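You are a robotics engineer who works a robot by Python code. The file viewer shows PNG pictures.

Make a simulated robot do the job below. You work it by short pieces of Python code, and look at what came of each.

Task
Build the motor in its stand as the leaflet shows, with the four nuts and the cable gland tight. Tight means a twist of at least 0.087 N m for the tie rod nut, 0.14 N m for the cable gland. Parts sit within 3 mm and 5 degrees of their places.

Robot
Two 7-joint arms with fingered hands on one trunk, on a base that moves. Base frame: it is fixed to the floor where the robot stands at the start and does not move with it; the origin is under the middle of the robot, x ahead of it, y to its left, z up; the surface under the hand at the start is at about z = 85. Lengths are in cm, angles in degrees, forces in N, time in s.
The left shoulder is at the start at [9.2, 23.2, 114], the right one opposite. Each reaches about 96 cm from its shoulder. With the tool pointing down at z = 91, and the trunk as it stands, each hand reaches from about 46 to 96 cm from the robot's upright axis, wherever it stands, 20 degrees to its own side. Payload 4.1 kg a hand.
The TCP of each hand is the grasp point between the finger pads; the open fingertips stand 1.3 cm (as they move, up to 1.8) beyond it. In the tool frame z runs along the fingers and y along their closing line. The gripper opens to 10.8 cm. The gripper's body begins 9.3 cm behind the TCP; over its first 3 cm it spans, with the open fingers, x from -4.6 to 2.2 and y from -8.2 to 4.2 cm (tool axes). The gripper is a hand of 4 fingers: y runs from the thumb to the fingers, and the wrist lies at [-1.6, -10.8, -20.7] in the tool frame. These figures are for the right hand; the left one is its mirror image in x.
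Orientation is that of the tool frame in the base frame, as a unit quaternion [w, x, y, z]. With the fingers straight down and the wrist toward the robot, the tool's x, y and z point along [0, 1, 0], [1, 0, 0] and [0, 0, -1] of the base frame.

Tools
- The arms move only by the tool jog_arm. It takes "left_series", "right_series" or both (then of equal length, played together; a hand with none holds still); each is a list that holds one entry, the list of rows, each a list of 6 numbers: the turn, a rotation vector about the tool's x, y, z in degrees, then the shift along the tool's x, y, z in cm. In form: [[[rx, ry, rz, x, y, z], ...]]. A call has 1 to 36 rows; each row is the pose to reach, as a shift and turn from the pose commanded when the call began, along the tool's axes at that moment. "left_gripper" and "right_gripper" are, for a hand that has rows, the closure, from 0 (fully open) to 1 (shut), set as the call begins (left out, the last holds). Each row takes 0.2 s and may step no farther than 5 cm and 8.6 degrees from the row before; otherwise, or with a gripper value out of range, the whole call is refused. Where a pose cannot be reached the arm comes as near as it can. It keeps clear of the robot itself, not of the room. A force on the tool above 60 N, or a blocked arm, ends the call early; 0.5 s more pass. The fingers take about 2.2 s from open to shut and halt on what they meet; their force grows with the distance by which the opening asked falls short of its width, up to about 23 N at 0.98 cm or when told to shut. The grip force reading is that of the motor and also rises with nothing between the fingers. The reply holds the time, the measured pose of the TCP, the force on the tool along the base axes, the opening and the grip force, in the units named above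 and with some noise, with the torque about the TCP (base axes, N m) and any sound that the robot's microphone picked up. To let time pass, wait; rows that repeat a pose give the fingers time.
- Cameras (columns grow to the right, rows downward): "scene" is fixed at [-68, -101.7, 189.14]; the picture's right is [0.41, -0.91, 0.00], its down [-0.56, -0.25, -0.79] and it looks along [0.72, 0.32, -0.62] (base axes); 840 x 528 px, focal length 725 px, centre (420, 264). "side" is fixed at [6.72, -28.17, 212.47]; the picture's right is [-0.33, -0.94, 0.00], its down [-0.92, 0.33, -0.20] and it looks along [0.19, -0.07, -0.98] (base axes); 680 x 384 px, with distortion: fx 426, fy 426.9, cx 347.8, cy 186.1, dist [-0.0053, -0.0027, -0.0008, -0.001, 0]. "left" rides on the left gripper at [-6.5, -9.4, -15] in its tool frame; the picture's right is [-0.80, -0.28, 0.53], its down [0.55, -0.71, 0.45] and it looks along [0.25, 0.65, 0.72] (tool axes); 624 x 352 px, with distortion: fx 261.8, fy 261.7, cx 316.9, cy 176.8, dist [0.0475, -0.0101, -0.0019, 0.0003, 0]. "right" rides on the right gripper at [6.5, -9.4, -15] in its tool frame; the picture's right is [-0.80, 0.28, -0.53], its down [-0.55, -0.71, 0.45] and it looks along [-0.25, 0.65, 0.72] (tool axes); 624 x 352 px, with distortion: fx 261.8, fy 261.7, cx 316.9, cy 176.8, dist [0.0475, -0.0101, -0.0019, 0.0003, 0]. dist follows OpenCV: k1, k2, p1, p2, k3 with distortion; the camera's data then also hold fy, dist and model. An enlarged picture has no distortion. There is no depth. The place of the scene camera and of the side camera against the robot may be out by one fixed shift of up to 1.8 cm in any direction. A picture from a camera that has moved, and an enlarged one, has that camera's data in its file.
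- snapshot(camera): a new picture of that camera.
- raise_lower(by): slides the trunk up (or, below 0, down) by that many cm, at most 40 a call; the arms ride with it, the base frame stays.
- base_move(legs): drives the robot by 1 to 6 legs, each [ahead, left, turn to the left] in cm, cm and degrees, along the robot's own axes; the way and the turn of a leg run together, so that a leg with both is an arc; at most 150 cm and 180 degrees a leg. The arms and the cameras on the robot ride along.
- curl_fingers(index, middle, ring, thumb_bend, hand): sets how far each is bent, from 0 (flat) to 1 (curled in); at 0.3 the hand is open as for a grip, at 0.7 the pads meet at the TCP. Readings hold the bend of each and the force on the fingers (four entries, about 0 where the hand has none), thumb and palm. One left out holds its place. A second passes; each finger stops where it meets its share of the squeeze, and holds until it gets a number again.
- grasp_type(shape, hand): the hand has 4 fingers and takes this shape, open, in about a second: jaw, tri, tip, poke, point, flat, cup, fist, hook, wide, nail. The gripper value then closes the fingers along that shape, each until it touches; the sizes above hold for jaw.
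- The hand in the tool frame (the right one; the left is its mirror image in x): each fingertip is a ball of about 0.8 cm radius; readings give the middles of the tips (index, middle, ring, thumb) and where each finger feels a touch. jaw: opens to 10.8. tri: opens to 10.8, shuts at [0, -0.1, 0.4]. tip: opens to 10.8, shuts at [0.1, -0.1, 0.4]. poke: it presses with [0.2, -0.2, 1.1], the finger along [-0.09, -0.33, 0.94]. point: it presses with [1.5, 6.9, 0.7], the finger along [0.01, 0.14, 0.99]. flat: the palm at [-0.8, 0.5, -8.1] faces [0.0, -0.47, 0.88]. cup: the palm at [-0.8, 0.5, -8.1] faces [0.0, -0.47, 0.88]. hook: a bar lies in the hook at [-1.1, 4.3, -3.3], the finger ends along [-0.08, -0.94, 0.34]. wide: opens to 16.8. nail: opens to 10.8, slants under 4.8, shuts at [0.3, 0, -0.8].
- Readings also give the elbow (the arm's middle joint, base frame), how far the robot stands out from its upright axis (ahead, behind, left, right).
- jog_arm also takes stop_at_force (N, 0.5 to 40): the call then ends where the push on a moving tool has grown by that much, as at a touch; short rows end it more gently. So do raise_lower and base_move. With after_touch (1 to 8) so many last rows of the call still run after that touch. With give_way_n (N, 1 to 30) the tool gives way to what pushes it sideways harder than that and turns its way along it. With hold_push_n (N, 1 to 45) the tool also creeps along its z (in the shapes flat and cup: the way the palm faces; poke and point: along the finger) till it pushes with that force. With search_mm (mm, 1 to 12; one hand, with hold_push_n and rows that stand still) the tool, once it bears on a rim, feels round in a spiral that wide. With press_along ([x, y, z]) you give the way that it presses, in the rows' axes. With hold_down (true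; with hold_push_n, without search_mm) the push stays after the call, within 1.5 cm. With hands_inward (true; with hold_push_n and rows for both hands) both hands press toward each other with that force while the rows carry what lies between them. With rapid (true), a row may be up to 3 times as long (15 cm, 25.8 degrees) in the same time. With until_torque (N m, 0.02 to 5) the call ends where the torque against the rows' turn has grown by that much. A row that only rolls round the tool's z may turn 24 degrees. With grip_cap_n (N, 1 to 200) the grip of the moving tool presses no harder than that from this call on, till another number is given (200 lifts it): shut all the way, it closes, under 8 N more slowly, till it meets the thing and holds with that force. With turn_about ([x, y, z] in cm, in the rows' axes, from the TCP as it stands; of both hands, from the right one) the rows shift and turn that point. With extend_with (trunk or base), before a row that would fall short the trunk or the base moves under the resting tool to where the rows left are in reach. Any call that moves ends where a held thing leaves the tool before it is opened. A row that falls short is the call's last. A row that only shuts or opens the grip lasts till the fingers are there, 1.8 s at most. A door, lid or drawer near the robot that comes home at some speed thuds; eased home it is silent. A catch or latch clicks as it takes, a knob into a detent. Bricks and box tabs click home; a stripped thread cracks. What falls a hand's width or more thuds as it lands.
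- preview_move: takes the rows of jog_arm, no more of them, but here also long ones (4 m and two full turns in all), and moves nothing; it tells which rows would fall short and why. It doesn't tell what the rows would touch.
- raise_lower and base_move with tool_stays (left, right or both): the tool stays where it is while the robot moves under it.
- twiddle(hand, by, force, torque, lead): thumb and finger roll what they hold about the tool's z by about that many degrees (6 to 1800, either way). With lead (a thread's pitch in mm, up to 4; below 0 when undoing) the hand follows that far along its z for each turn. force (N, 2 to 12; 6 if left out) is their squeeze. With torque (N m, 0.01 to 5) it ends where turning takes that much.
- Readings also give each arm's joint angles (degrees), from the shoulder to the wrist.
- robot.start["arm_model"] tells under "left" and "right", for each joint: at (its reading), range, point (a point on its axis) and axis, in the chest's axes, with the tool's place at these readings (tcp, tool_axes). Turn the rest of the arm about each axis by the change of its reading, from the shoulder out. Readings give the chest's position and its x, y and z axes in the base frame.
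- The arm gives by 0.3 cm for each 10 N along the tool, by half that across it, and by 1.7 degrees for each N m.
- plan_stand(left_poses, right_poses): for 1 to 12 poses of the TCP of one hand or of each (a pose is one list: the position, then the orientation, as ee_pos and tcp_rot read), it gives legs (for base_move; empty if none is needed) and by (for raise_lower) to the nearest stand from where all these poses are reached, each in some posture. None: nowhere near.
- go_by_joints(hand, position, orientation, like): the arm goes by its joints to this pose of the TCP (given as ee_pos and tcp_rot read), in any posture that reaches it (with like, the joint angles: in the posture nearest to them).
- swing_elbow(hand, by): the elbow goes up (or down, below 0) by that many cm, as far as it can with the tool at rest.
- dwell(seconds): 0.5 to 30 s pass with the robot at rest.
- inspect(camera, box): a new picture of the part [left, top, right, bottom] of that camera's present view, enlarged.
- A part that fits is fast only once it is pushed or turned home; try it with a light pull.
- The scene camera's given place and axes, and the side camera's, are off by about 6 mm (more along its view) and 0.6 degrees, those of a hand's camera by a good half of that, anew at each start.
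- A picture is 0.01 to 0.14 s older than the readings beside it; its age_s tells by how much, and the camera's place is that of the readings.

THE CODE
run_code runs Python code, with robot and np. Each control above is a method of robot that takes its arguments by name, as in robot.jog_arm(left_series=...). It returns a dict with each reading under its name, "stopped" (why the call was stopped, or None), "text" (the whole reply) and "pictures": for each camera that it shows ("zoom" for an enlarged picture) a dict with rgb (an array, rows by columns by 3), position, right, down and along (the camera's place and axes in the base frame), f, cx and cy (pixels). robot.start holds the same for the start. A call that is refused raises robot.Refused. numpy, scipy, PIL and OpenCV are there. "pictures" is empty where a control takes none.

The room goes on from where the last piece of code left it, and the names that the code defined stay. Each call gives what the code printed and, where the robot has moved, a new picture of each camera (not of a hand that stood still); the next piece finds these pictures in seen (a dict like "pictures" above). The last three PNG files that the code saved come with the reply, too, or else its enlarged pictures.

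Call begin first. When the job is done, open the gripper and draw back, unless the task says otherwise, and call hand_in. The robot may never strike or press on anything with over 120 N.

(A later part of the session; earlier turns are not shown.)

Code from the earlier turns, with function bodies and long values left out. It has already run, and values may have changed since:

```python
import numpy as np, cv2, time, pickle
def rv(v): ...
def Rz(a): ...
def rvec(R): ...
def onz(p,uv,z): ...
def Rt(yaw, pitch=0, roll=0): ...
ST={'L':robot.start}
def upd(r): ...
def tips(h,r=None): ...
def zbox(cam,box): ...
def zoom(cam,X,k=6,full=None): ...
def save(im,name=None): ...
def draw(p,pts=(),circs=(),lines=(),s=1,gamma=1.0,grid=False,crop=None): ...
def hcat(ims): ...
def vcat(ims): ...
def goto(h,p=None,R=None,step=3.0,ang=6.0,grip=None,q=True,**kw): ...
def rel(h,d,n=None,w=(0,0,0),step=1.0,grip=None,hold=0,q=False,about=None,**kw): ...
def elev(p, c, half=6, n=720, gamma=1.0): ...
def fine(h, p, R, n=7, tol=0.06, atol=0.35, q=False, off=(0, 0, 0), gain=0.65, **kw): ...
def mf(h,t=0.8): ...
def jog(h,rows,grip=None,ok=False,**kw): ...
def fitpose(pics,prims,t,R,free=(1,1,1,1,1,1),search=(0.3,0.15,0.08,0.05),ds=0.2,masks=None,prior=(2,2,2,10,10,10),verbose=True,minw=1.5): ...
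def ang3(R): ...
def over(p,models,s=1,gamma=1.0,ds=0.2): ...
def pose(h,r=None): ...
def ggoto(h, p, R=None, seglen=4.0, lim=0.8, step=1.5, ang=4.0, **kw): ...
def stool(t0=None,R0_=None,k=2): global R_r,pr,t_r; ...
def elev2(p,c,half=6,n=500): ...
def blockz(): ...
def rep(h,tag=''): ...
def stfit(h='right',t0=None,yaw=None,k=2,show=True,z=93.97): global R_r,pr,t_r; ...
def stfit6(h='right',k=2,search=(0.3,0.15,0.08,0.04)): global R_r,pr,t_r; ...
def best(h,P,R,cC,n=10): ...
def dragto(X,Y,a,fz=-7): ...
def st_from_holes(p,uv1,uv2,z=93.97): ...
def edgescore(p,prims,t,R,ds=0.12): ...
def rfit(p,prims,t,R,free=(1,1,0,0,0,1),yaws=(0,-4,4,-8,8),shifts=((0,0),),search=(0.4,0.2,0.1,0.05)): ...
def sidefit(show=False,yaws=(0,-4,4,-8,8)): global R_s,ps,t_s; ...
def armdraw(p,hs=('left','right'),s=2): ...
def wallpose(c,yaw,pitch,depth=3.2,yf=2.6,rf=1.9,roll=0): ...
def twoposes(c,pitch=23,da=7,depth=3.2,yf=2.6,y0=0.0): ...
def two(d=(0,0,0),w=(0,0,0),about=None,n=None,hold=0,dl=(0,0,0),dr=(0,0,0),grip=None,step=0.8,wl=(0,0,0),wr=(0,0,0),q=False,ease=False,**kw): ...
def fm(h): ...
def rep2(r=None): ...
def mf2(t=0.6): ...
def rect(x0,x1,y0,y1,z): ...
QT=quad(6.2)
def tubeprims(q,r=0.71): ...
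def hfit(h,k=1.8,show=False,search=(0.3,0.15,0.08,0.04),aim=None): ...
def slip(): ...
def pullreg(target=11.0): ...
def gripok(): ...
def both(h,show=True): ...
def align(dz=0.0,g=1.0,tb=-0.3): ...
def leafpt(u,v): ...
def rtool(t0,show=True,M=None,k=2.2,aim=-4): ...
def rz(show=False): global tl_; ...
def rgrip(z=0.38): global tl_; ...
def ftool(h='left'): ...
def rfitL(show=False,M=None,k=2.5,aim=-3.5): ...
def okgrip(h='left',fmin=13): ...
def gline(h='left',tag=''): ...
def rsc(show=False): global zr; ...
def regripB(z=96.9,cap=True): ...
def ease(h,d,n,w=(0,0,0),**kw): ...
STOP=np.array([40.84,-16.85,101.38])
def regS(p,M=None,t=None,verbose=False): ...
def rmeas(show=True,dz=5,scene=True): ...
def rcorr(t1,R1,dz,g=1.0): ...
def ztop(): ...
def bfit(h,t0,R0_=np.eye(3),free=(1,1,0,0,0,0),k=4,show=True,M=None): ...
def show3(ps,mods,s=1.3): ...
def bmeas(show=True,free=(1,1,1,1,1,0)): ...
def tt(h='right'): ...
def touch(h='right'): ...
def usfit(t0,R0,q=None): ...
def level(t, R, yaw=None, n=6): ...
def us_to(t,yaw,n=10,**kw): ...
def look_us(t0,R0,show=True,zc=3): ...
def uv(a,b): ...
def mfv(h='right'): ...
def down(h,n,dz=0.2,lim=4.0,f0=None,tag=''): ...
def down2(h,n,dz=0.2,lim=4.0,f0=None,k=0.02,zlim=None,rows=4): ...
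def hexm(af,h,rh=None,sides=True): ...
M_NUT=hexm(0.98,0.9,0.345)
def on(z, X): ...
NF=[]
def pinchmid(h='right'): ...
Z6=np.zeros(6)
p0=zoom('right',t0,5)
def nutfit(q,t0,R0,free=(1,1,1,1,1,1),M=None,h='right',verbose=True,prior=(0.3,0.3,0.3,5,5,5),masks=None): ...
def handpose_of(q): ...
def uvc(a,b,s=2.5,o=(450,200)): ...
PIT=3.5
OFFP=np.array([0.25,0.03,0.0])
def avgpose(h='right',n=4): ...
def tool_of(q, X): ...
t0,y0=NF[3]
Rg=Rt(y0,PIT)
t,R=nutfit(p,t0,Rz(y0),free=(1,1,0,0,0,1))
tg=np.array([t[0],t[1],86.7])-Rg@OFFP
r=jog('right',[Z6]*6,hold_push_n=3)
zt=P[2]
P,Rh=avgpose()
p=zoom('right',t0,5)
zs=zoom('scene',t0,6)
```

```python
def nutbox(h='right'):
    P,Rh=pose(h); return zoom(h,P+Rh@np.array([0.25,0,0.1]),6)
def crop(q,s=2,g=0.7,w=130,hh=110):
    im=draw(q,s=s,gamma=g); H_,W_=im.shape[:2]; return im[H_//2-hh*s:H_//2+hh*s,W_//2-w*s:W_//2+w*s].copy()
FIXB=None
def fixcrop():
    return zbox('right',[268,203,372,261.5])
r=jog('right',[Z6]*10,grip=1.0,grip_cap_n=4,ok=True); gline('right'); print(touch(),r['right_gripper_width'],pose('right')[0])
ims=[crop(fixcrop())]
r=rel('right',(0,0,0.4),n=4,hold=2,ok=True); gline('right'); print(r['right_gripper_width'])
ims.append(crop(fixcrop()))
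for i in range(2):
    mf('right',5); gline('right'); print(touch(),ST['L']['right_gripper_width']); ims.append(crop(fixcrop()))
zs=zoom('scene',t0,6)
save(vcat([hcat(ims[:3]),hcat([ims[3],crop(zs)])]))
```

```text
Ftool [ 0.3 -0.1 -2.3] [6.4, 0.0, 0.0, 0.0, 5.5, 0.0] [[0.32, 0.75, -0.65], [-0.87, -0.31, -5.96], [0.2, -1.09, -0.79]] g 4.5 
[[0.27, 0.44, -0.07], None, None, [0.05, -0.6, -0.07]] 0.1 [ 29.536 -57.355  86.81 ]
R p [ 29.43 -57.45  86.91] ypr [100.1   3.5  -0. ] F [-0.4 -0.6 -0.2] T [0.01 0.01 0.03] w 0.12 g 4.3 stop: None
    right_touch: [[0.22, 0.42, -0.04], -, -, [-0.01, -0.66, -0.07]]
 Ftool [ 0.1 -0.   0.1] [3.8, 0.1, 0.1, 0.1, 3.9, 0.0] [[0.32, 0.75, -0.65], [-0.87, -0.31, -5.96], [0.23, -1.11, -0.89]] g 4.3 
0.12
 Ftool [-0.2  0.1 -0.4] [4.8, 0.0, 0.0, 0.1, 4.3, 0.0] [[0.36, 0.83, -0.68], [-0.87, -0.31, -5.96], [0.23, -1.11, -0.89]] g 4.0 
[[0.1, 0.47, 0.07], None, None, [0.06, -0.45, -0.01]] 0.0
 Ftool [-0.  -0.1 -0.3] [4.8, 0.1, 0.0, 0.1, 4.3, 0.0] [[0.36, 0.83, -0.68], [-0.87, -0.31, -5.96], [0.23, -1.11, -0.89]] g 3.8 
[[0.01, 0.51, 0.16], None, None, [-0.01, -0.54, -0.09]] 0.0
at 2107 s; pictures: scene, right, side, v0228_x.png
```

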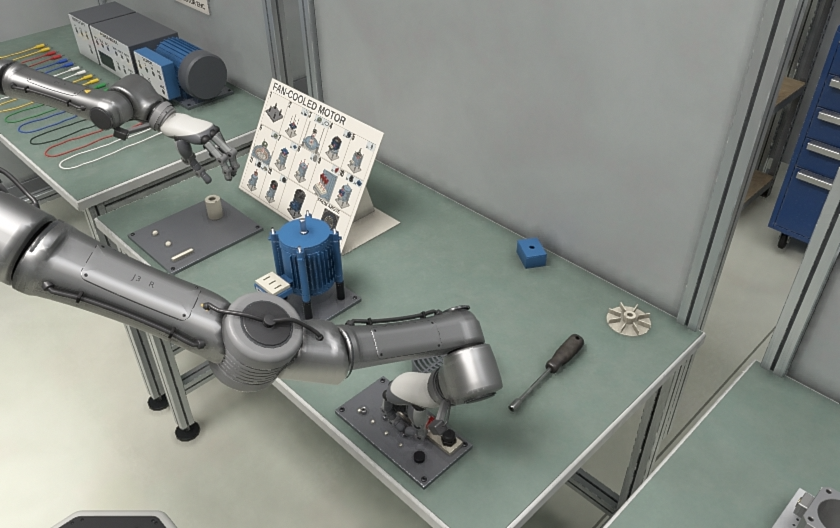

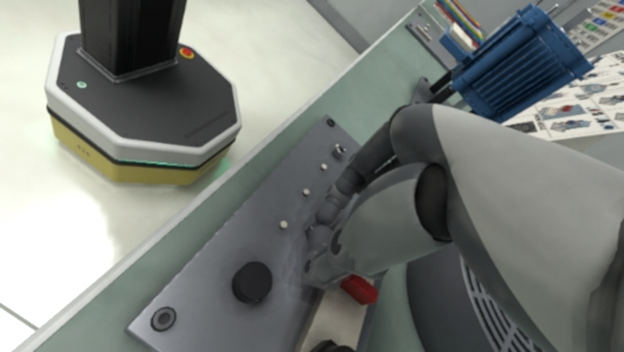

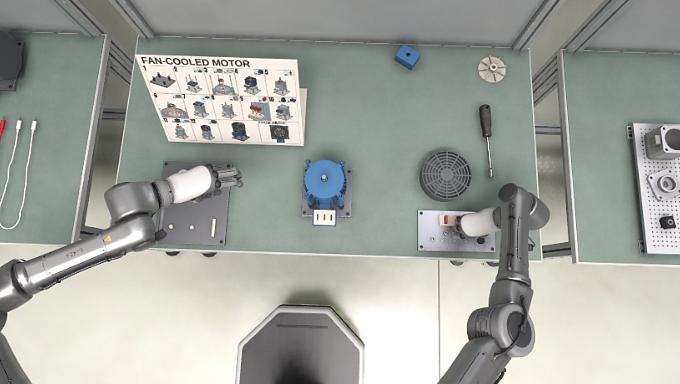

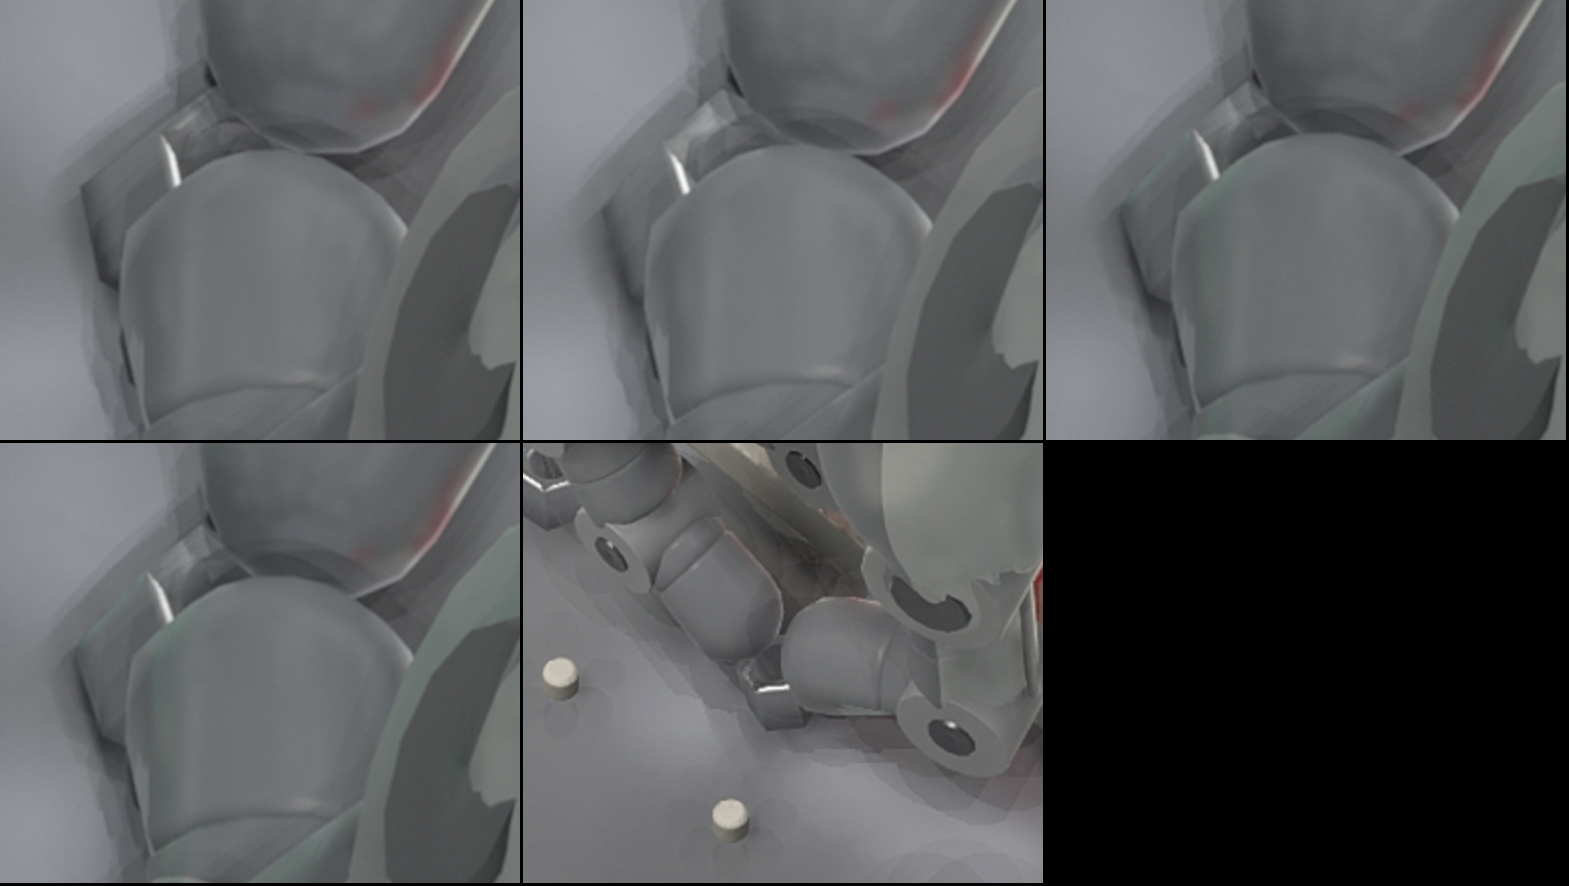

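```python
ims=[]; im2=[]
r=rel('right',(0,0,0.45),n=4,hold=2,ok=True); gline('right'); print(r['right_gripper_width'])
ims.append(crop(fixcrop())); im2.append(crop(zoom('scene',t0,6)))
for i in range(2):
    mf('right',6); gline('right'); print(touch(),ST['L']['right_gripper_width']); ims.append(crop(fixcrop())); im2.append(crop(zoom('scene',t0,6)))
save(vcat([hcat(ims),hcat(im2)]))
```

```text
R p [ 29.38 -57.4   87.39] ypr [100.1   3.5  -0. ] F [-0.2  0.9 -0.5] T [0.03 0.   0.  ] w 0.0 g 3.9 stop: None
    right_touch: [[0.14, 0.35, 0.08], -, -, [-0.02, -0.61, -0.01]]
 Ftool [ 0.9  0.3 -0.2] [4.0, 0.0, 0.0, 0.1, 3.7, 0.0] [[0.34, 0.74, -0.7], [-0.87, -0.31, -5.96], [0.12, -1.11, -0.78]] g 3.9 
0.0
 Ftool [-0.   0.  -0.1] [4.7, 0.1, 0.0, 0.0, 4.5, 0.0] [[0.34, 0.74, -0.7], [-0.87, -0.31, -5.96], [0.2, -1.07, -0.91]] g 4.6 
[[0.11, 0.35, 0.09], None, None, [0.01, -0.65, 0.04]] 0.08
 Ftool [-0.  -0.   0.2] [4.1, 0.1, 0.0, 0.0, 3.8, 0.1] [[0.34, 0.74, -0.7], [-0.87, -0.31, -5.96], [0.2, -1.07, -0.91]] g 3.8 
[[0.09, 0.43, 0.13], None, None, [-0.01, -0.61, 0.04]] 0.08
at 2120 s; pictures: scene, right, side, v0229_x.png
```

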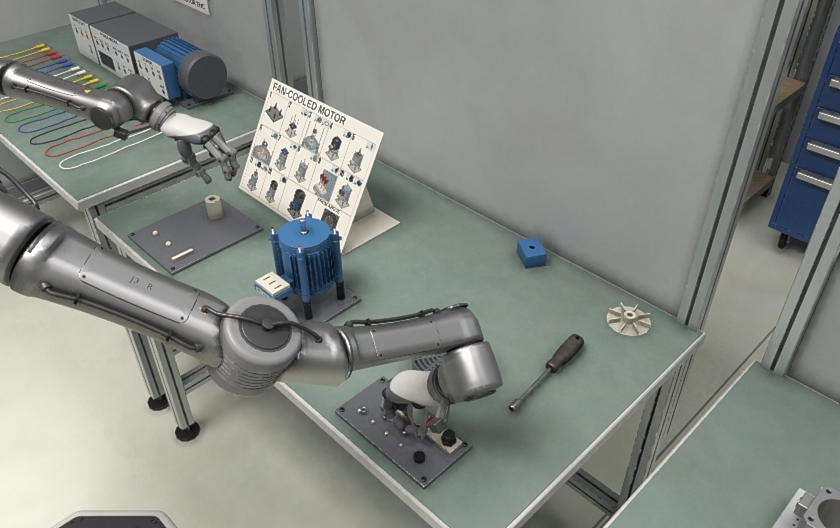

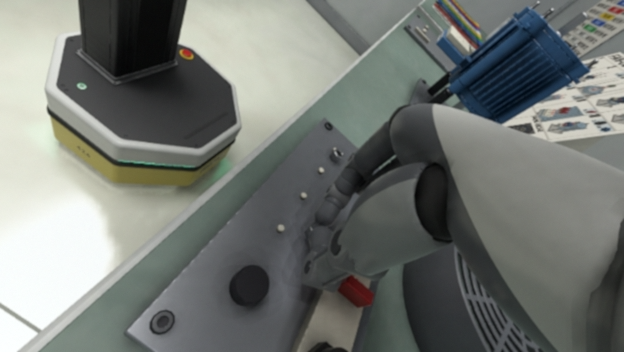

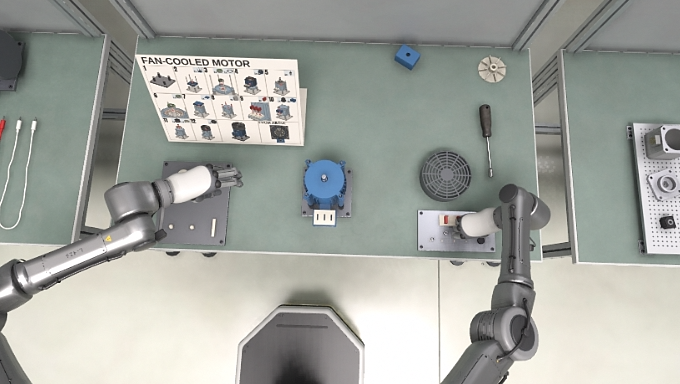

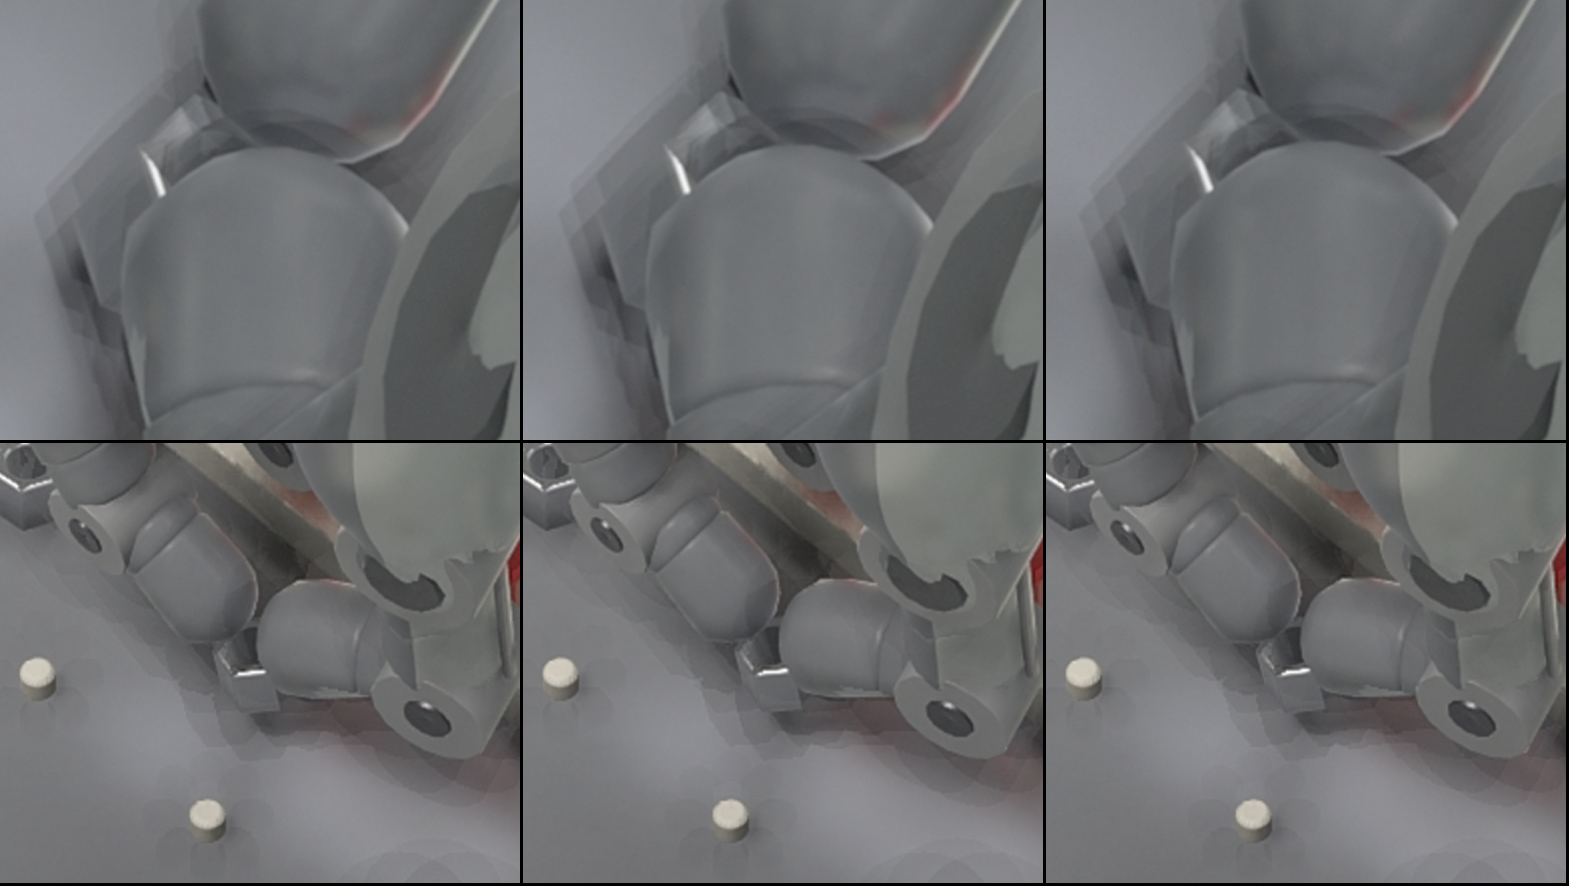

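```python
def hasnut(h='right',w=0.7):
    tc=touch(h); ffo=ST['L'][h+'_finger forces']
    ok=tc is not None and tc[0] is not None and tc[3] is not None and (tc[0][1]-tc[3][1])>w and ffo[0]>1.5 and ffo[4]>1.5
    return ok
def carry(p,R=None,v=1.0,w=4.0,h='right',chk=hasnut):
    P,Rh=pose(h); R=Rh if R is None else R; d=np.array(p,float)-P; wv=rvec(R@Rh.T)
    n=int(np.clip(np.ceil(max(np.linalg.norm(d)/v,np.linalg.norm(wv)/w)*1.57),3,36))
    r=ease(h,d,n,w=wv,ok=True)
    snd=[l for l in r['text'].split('\n') if 'heard' in l]
    print('carry',np.round(pose(h)[0],2),r['stopped'] or '',snd,touch(h),r[h+'_finger forces'][0],r[h+'_finger forces'][4])
    if snd or (chk and not chk(h)): raise RuntimeError('grip lost?')
    return r
ims=[]
P,Rh=pose('right')
carry(P+[0,0,0.5]); carry(P+[0,0,-0.1],v=2); carry(P+[0,0,0.5],v=2); ims.append(crop(fixcrop()))
carry(P+[0,1,2.6]); carry([33,-44,89.5],Rt(100,3.5),v=1.5); carry([38,-36,87.5],Rt(90,3.5),v=1.5); ims.append(crop(fixcrop()))
mf('right',3); ims.append(crop(fixcrop()))
save(hcat(ims))
```

```text
carry [ 29.33 -57.36  87.9 ]  [] [[0.08, 0.48, 0.08], None, None, [0.02, -0.64, 0.0]] 4.2 3.8
carry [ 29.52 -57.43  87.31]  [] [[0.09, 0.42, 0.12], None, None, [-0.02, -0.63, 0.04]] 4.1 3.8
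carry [ 29.24 -57.39  87.79]  [] [[0.15, 0.46, 0.09], None, None, [-0.1, -0.43, 0.04]] 3.1 2.9
carry [ 29.53 -56.36  89.94]  [] [[0.13, 0.49, 0.16], None, None, [-0.09, -0.51, 0.0]] 3.1 2.9
carry [ 33.26 -44.06  89.5 ]  [] [[0.07, 0.5, 0.12], None, None, [-0.1, -0.53, 0.0]] 3.0 2.9
carry [ 37.78 -35.93  87.75]  [] [[0.11, 0.43, 0.03], None, None, [-0.01, -0.47, -0.03]] 3.0 2.9
at 2134 s; pictures: scene, right, side, v0230_x.png
```

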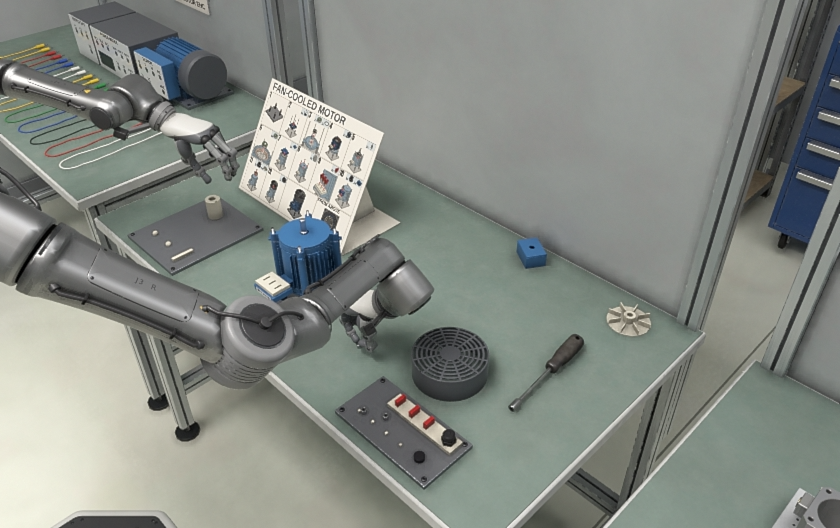

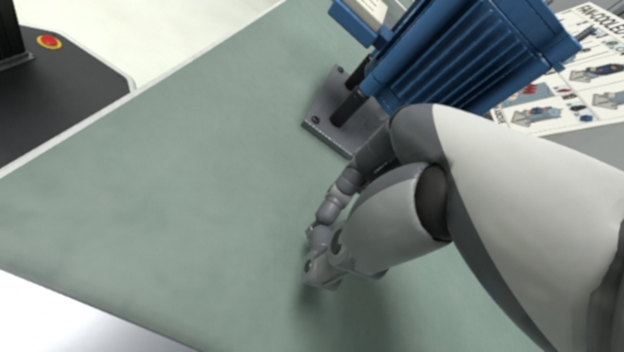

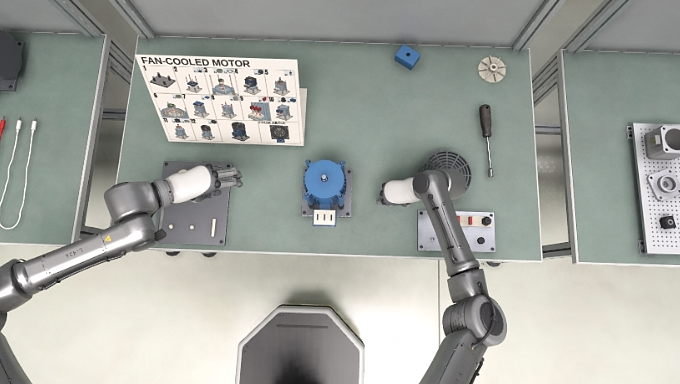

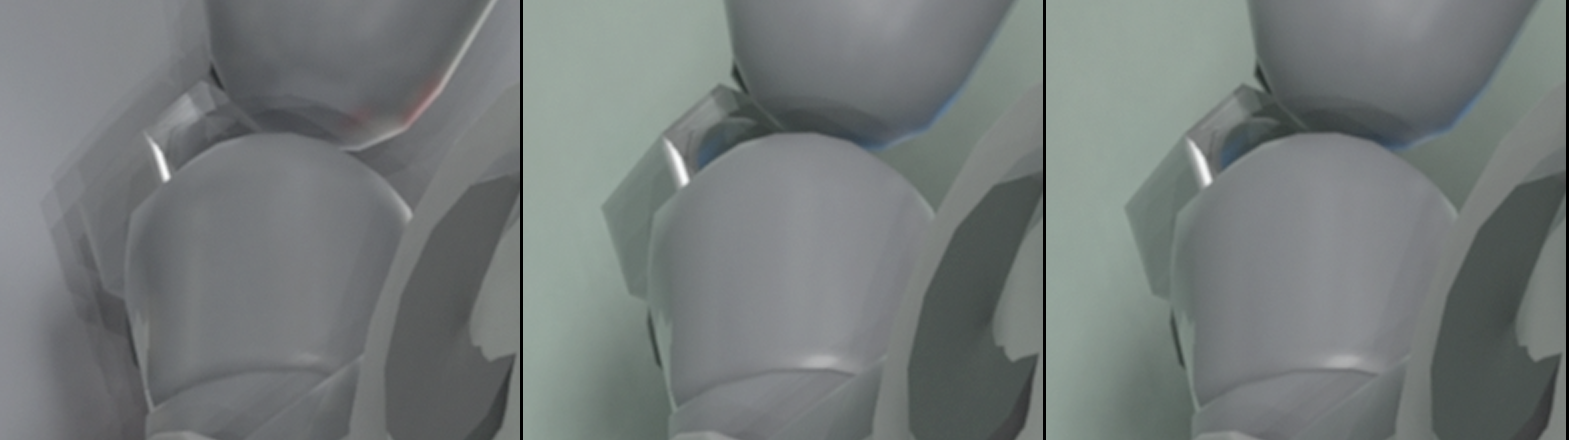

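```python
carry([39,-36,110],v=2)
RODP=[STOP+Rz(-0.3)@q+[0,0,3.2] for q in QT]; print(np.round(RODP,2))
carry([38,-22,110],Rt(60,10),v=2)
carry([RODP[1][0],RODP[1][1],108.2],Rt(35,15),v=2); mf('right',0.5); rep('right')
r=ST['L']; print(r["right joints allow a turn about the tool's z of"],r['right_joint angles'],r['right_elbow'])
P,Rh=pose('right'); tn=P+Rh@np.array([0.25,0.0,-0.1])
zl=zoom('left',tn-[0,0,1.5],6); zr=zoom('right',tn,6); zs=zoom('scene',tn,6)
Rn=Rz(35)
save(vcat([hcat([draw(zl,s=1.5,gamma=0.8),elev(zl,tn-[0,0,1.5],3,525,gamma=0.8)]),hcat([draw(zr,s=1.5),draw(zs)])]))
```

```text
carry [ 39.   -35.97 109.91]  [] [[0.05, 0.5, 0.12], None, None, [0.02, -0.5, -0.02]] 2.9 2.9
[[ 45.25 -12.49 104.58]
 [ 36.48 -12.44 104.58]
 [ 36.43 -21.21 104.58]
 [ 45.2  -21.26 104.58]]
carry [ 37.99 -22.06 109.86]  [] [[0.14, 0.5, 0.1], None, None, [0.0, -0.45, -0.04]] 2.8 2.8
carry [ 36.56 -12.39 108.37]  [] [[0.15, 0.41, 0.08], None, None, [0.02, -0.45, 0.06]] 2.7 2.7
 R [ 36.55 -12.4  108.36] [35.3 15.  -0. ] F [-0.4  0.4 -0.6] T [0.04 0.01 0.  ] ff [2.7, 0.0, 0.1, 0.0, 2.7, 0.0] w 0.07 t 2145.0 
[90.0, -290.0] [26.1, 30.5, -40.0, 120.3, 21.7, -65.9, 26.5] [-14.31, -43.53, 112.43]
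at 2145 s; pictures: scene, right, side, v0231_x.png
```

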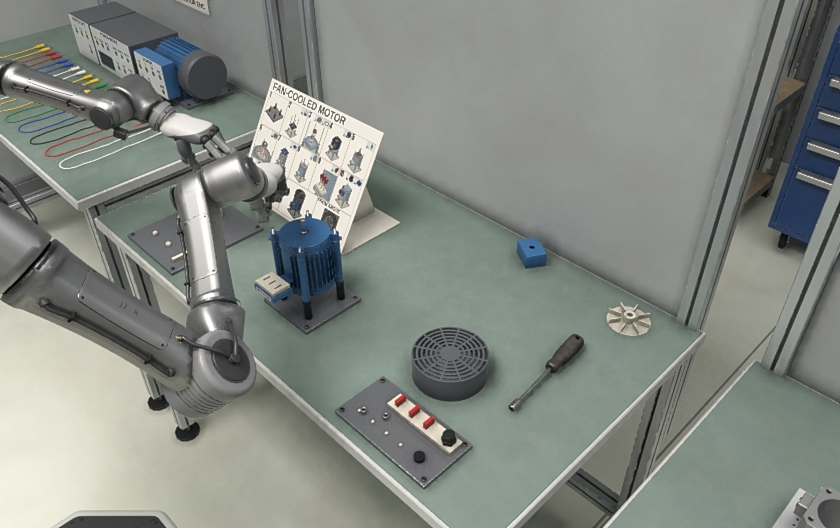

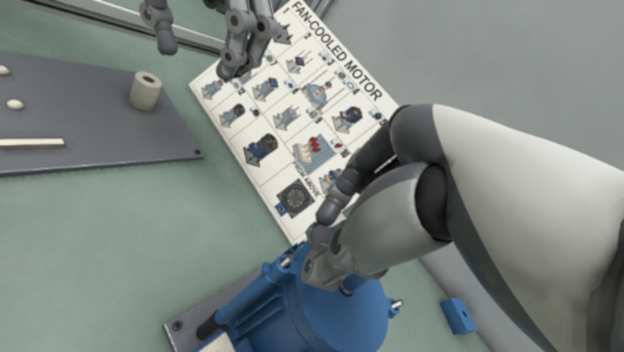

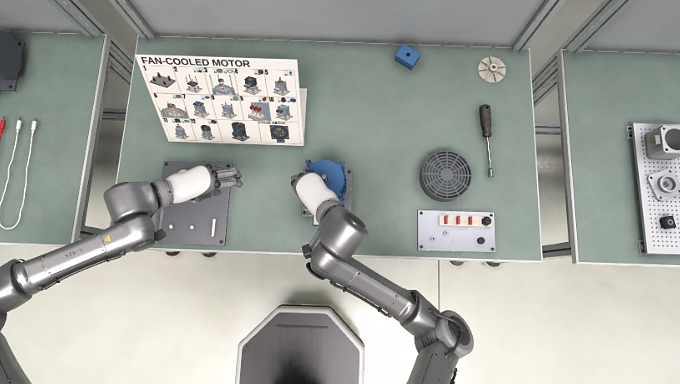

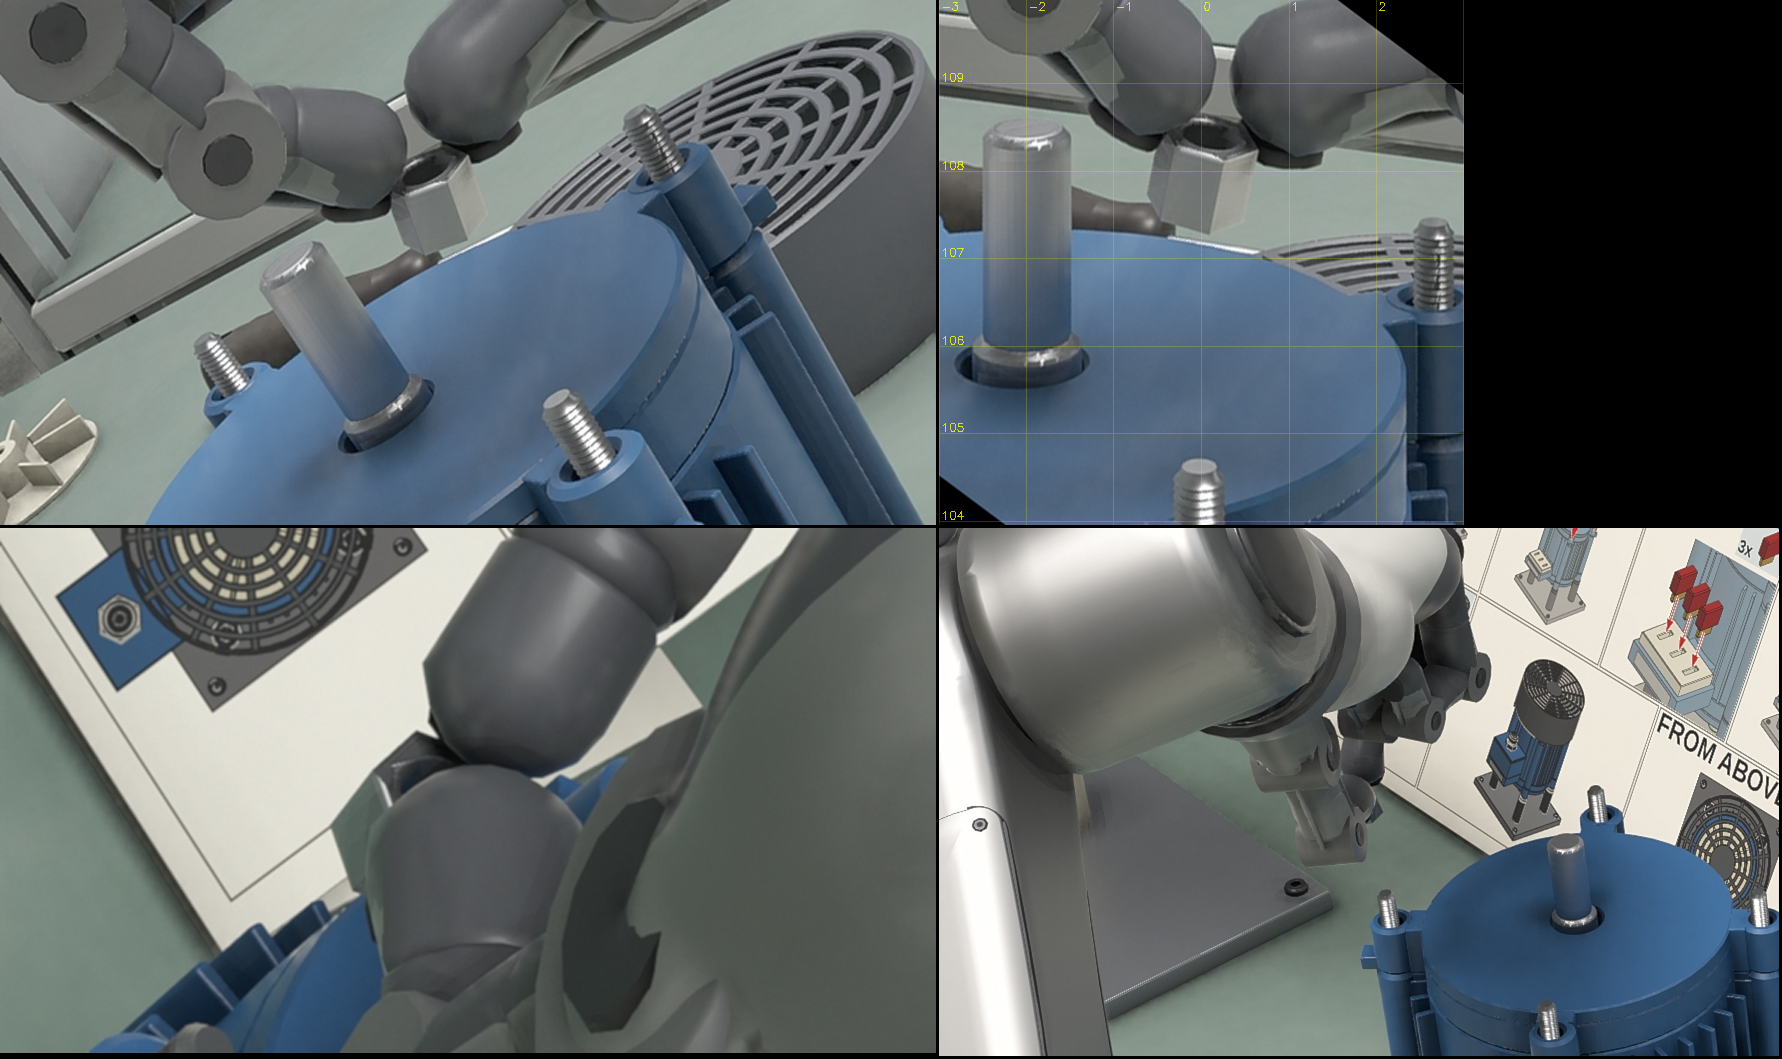

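```python
def vis_nut(q,t,R,af=0.98,h=0.9,rh=0.345,top=True):
    # only the edges of the hexagon that face the camera
    rc=af/np.sqrt(3); V=[rc*np.array([np.cos(a),np.sin(a),0]) for a in np.radians(30+60*np.arange(7))]; Hh=np.array([0,0,-h])
    v=R.T@(q['position']-t); M=[]; fr=[]
    for i in range(6):
        n=(V[i]+V[i+1]); f=n@v>0.05*np.linalg.norm(n)*np.linalg.norm(v); fr.append(f)
        if f: M+=[('l',V[i]+Hh,V[i+1]+Hh)]
        if f and top: M+=[('l',V[i],V[i+1])]
    for i in range(6):
        if fr[i] or fr[i-1]: M+=[('l',V[i]+Hh*0.15,V[i]+Hh)]
    return M
t0n=tn+[0,0,0.05]; R0n=rv(np.array([np.sin(np.radians(35)),-np.cos(np.radians(35)),0])*8)@Rz(35)
print(ang3(R0n))
# start from the picked top centre in the left view
c_uv=(np.array([433,170])+.5)/1.5-.5; ray=onz(zl,c_uv,100)-zl['position']; ray/=np.linalg.norm(ray); t0n=zl['position']+ray*((tn-zl['position'])@ray); print(t0n,tn)
Mv=vis_nut(zl,t0n,R0n)+[('c',np.zeros(3),0.345)]
t,R=nutfit(zl,t0n,R0n,M=Mv,prior=(0.2,0.2,0.2,10,10,10)); print('in tool',Rh.T@(t-P),np.degrees(Rh.T@R[:,2]))
save(hcat([over(zl,[(Mv,t,R)],ds=0.04,s=4)[250:800,850:1500],over(zr,[(M_NUT,t,R)],ds=0.04,s=3)[300:850,500:1150]]))
```

```text
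[35.    -6.546 -4.579]
[ 36.198 -12.245 108.351] [ 36.384 -12.206 108.457]
fit t [ 36.25 -12.12 108.44] yaw/tilt [ 41.08 -11.98   0.62] inliers 163/214
in tool [ 0.4   -0.057 -0.102] [  7.388   5.468 -56.554]
at 2145 s; pictures: v0232_x.png
```

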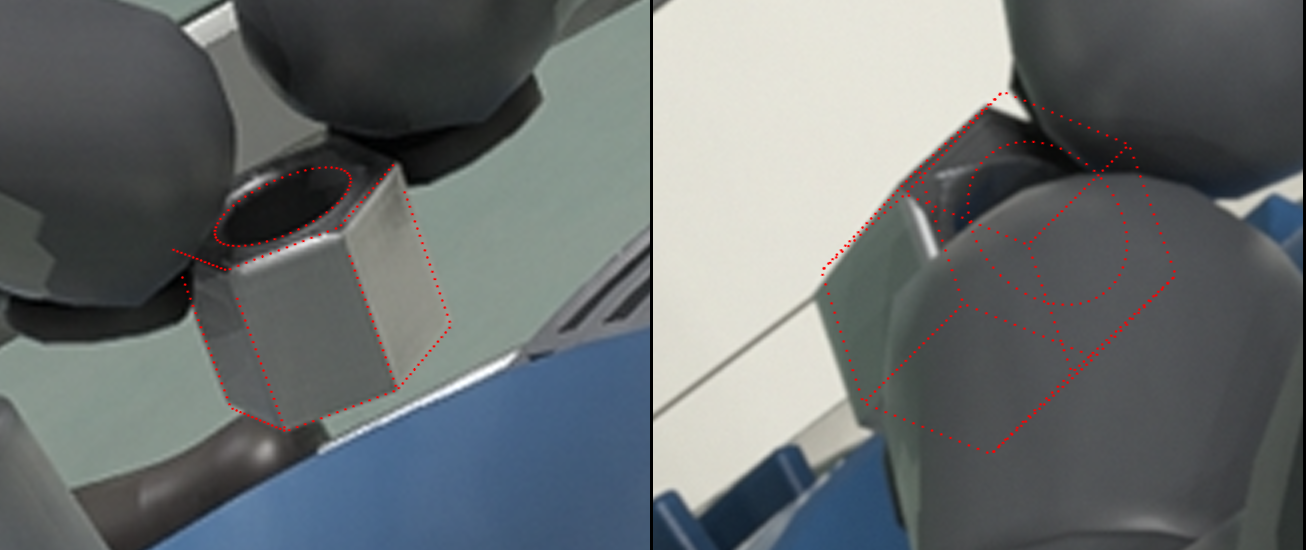

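```python
RNH=Rh.T@R
Mr=vis_nut(zr,t,R); rc=0.98/np.sqrt(3); V=[rc*np.array([np.cos(a),np.sin(a),0]) for a in np.radians(30+60*np.arange(7))]; H=np.array([0,0,-0.9])
M_NR=[('l',V[0],V[1]),('l',V[1]+H*0.1,V[1]+H),('l',V[1]+H,V[2]+H),('l',V[0],0.5*(V[0]+V[5]))]
def tfit(q,M,t0,R0,search=(0.15,0.08,0.04,0.03)):
    # translation only; the part along the ray is dropped
    t,_=fitpose([q],M,np.array(t0,float),R0,free=(1,1,1,0,0,0),search=search,ds=0.04,prior=(0.3,0.3,0.3,1,1,1),verbose=False)
    ray=t-q['position']; ray/=np.linalg.norm(ray); return q['position']+ray*((np.array(t0)-q['position'])@ray)
tr=tfit(zr,M_NR,t+Rh@np.array([0.08,-0.08,0]),R); 
ray=tr-zr['position']; a_=Rh.T@(zr['position']-P); b_=Rh.T@ray; OFFN=a_+b_*((-0.08-a_[2])/b_[2]); print('OFFN',OFFN)
def nut_to(tb,yaw=None,v=0.7):
    # bottom centre of the nut to tb, upright
    P,Rh=pose('right'); Rn=Rh@RNH; y=ang3(Rn)[0] if yaw is None else yaw
    Rt_=Rz(y)@RNH.T; return carry(np.array(tb)+[0,0,0.9]-Rt_@OFFN,Rt_,v=v)
nut_to(RODP[1]+[0,0,2.0],55); nut_to(RODP[1]+[0,0,0.8],55); mf('right',0.5); rep('right')
M_RT=[('c',np.zeros(3),0.17),('s',np.array([0,0,-0.2]),np.array([0,0,-0.95]),0.29)]
M_EAR=[('c',np.array([0,0,-1.08]),0.44),('s',np.array([0,0,-1.4]),np.array([0,0,-2.0]),0.72),('s',np.array([0,0,-3.4]),np.array([0,0,-4.5]),0.7)]
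def nutlook(k,fitR=True):
    global RNH
    P,Rh=pose('right'); t=P+Rh@OFFN; R=Rh@RNH
    zl=zoom('left',RODP[k]+[0,0,0.3],6); zr=zoom('right',RODP[k]+[0,0,-0.3],5)
    Mv=vis_nut(zl,t,R)+[('c',np.zeros(3),0.345)]
    tl=tfit(zl,Mv,t+DL,R,search=(0.25,0.12,0.06,0.03)); Rl=R
    if fitR: 
        t2,Rl=nutfit(zl,tl,R,M=Mv,prior=(0.1,0.1,0.1,5,5,5),verbose=False); tl=t2
    al=tfit(zl,M_RT+M_EAR[:1],RODP[k]+DLr,np.eye(3),search=(0.25,0.12,0.06,0.03)); 
    tr=tfit(zr,M_NR,t,Rl,search=(0.08,0.04,0.03)); ar=tfit(zr,M_RT+M_EAR,RODP[k]+DRr,np.eye(3),search=(0.2,0.1,0.06,0.03))
    A=np.zeros((3,3)); b=np.zeros(3)
    for q,tn_,an in ((zl,tl,al),(zr,tr,ar)):
        bot=tn_+Rl@H; ray=(bot+an)/2-q['position']; ray/=np.linalg.norm(ray); Pm=np.eye(3)-np.outer(ray,ray); A+=Pm; b+=Pm@(bot-an)
    d=np.linalg.solve(A,b); print('bottom - tip',np.round(d,2),'nut ang',np.round(ang3(Rl),1),'| left nut-model',np.round(tl-t,2),'rod',np.round(al-RODP[k],2),'| right nut',np.round(tr-t,2),'rod',np.round(ar-RODP[k],2))
    save(hcat([over(zl,[(Mv,tl,Rl),(M_RT+M_EAR[:1],al,np.eye(3))],ds=0.05,s=2.2)[:,300:1100],over(zr,[(M_NR,tr,Rl),(M_RT+M_EAR,ar,np.eye(3))],ds=0.05,s=2.2)[:,200:1100]]))
    return d,Rl
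DL=np.array([0.05,0.05,0.05]); DLr=np.array([0,0,0.05]); DRr=np.zeros(3)
d,Rl=nutlook(1)
```

```text
OFFN [ 0.439 -0.126 -0.08 ]
carry [ 36.77 -12.64 107.32]  [] [[0.06, 0.45, 0.1], None, None, [-0.03, -0.48, 0.06]] 2.6 2.7
carry [ 36.92 -12.62 106.15]  [] [[0.1, 0.48, 0.13], None, None, [0.01, -0.48, 0.05]] 2.6 2.7
 R [ 36.86 -12.6  106.15] [48.4  5.2  7.6] F [ 0.3  0.6 -0.1] T [-0.    0.01 -0.01] ff [2.6, 0.0, 0.0, 0.0, 2.6, 0.0] w 0.07 t 2148.2 
bottom - tip [0.12 0.01 0.84] nut ang [53.3 -1.3  0.8] | left nut-model [0.11 0.16 0.04] rod [ 0.03  0.06 -0.05] | right nut [ 0.03 -0.03  0.01] rod [-0.08 -0.02 -0.06]
at 2148 s; pictures: scene, right, side, v0233_x.png
```

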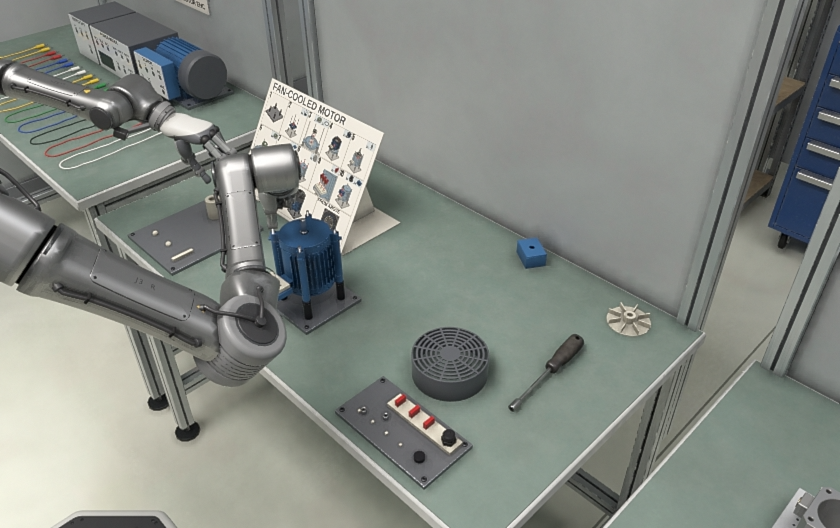

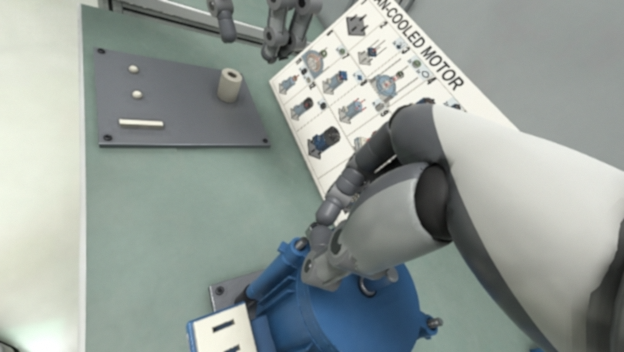

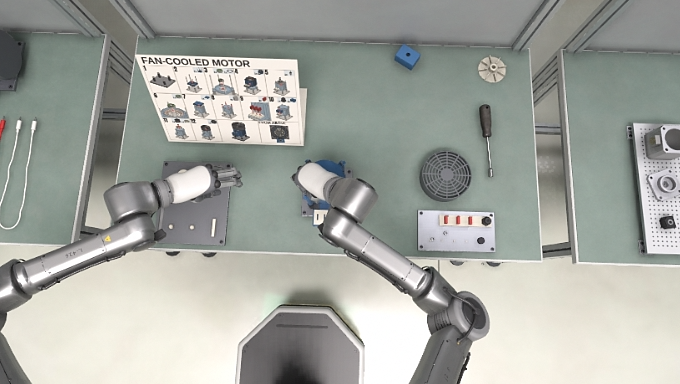

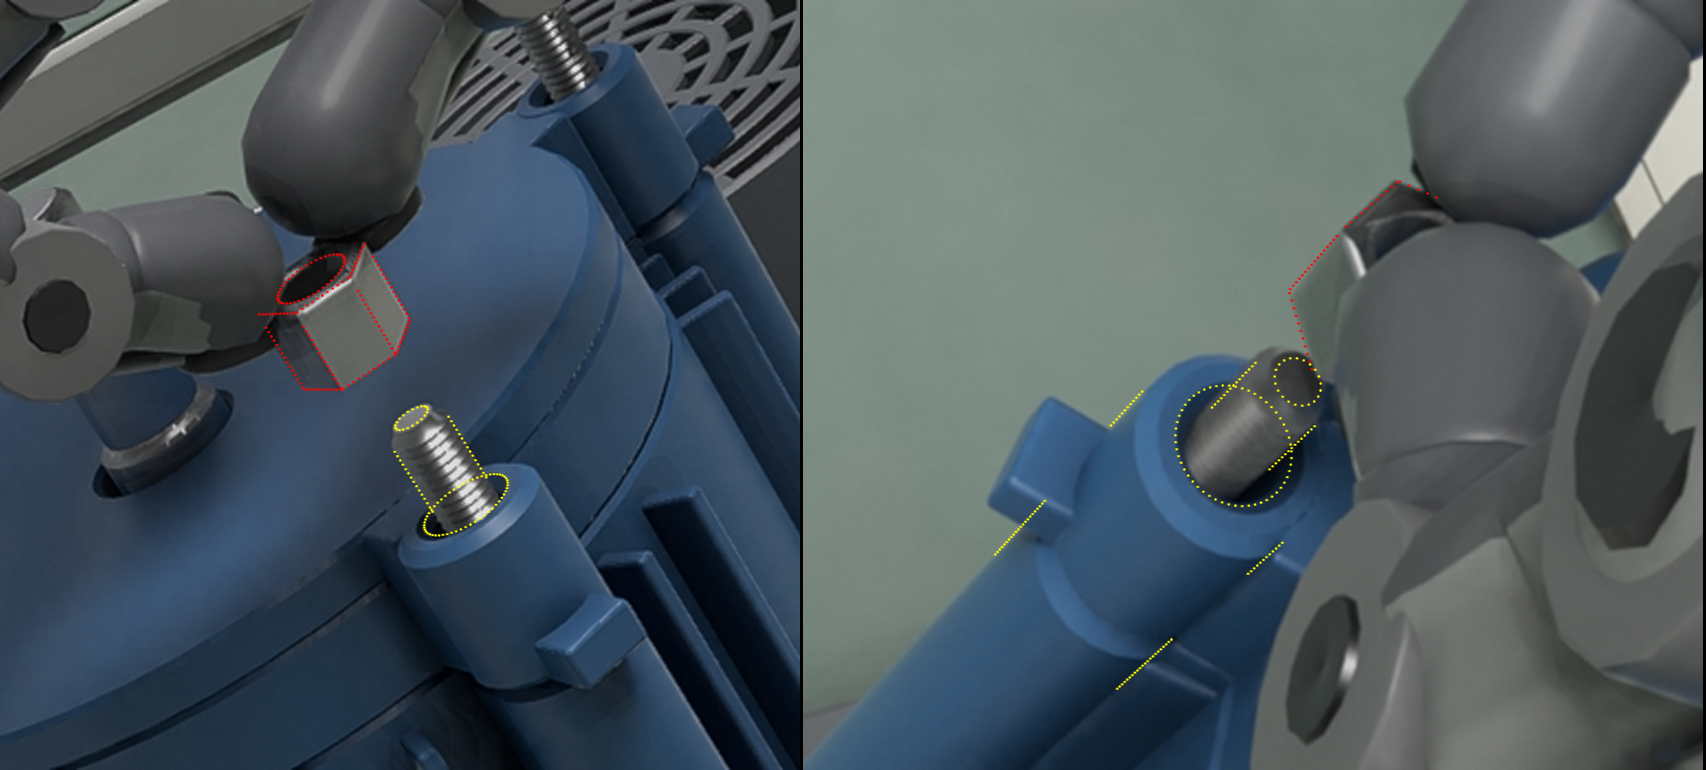

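```python
DL=np.array([0.11,0.16,0.04]); DLr=np.array([0.03,0.06,-0.05]); DRr=np.array([-0.08,-0.02,-0.06])
P,Rh=pose('right'); RNH=Rh.T@Rl
carry(P+[-0.12,-0.01,-0.62],rv(rvec(Rz(ang3(Rl)[0])@Rl.T))@Rh); mf('right',0.5)
d,Rl=nutlook(1)
```

```text
carry [ 36.7  -12.59 105.55]  [] [[0.08, 0.51, 0.15], None, None, [0.11, -0.54, 0.03]] 2.6 2.7
bottom - tip [-0.04  0.05  0.19] nut ang [53.6 -0.5  0.2] | left nut-model [0.09 0.22 0.02] rod [ 0.02  0.05 -0.04] | right nut [0.01 0.   0.01] rod [-0.09  0.   -0.06]
at 2150 s; pictures: scene, right, side, v0234_x.png
```

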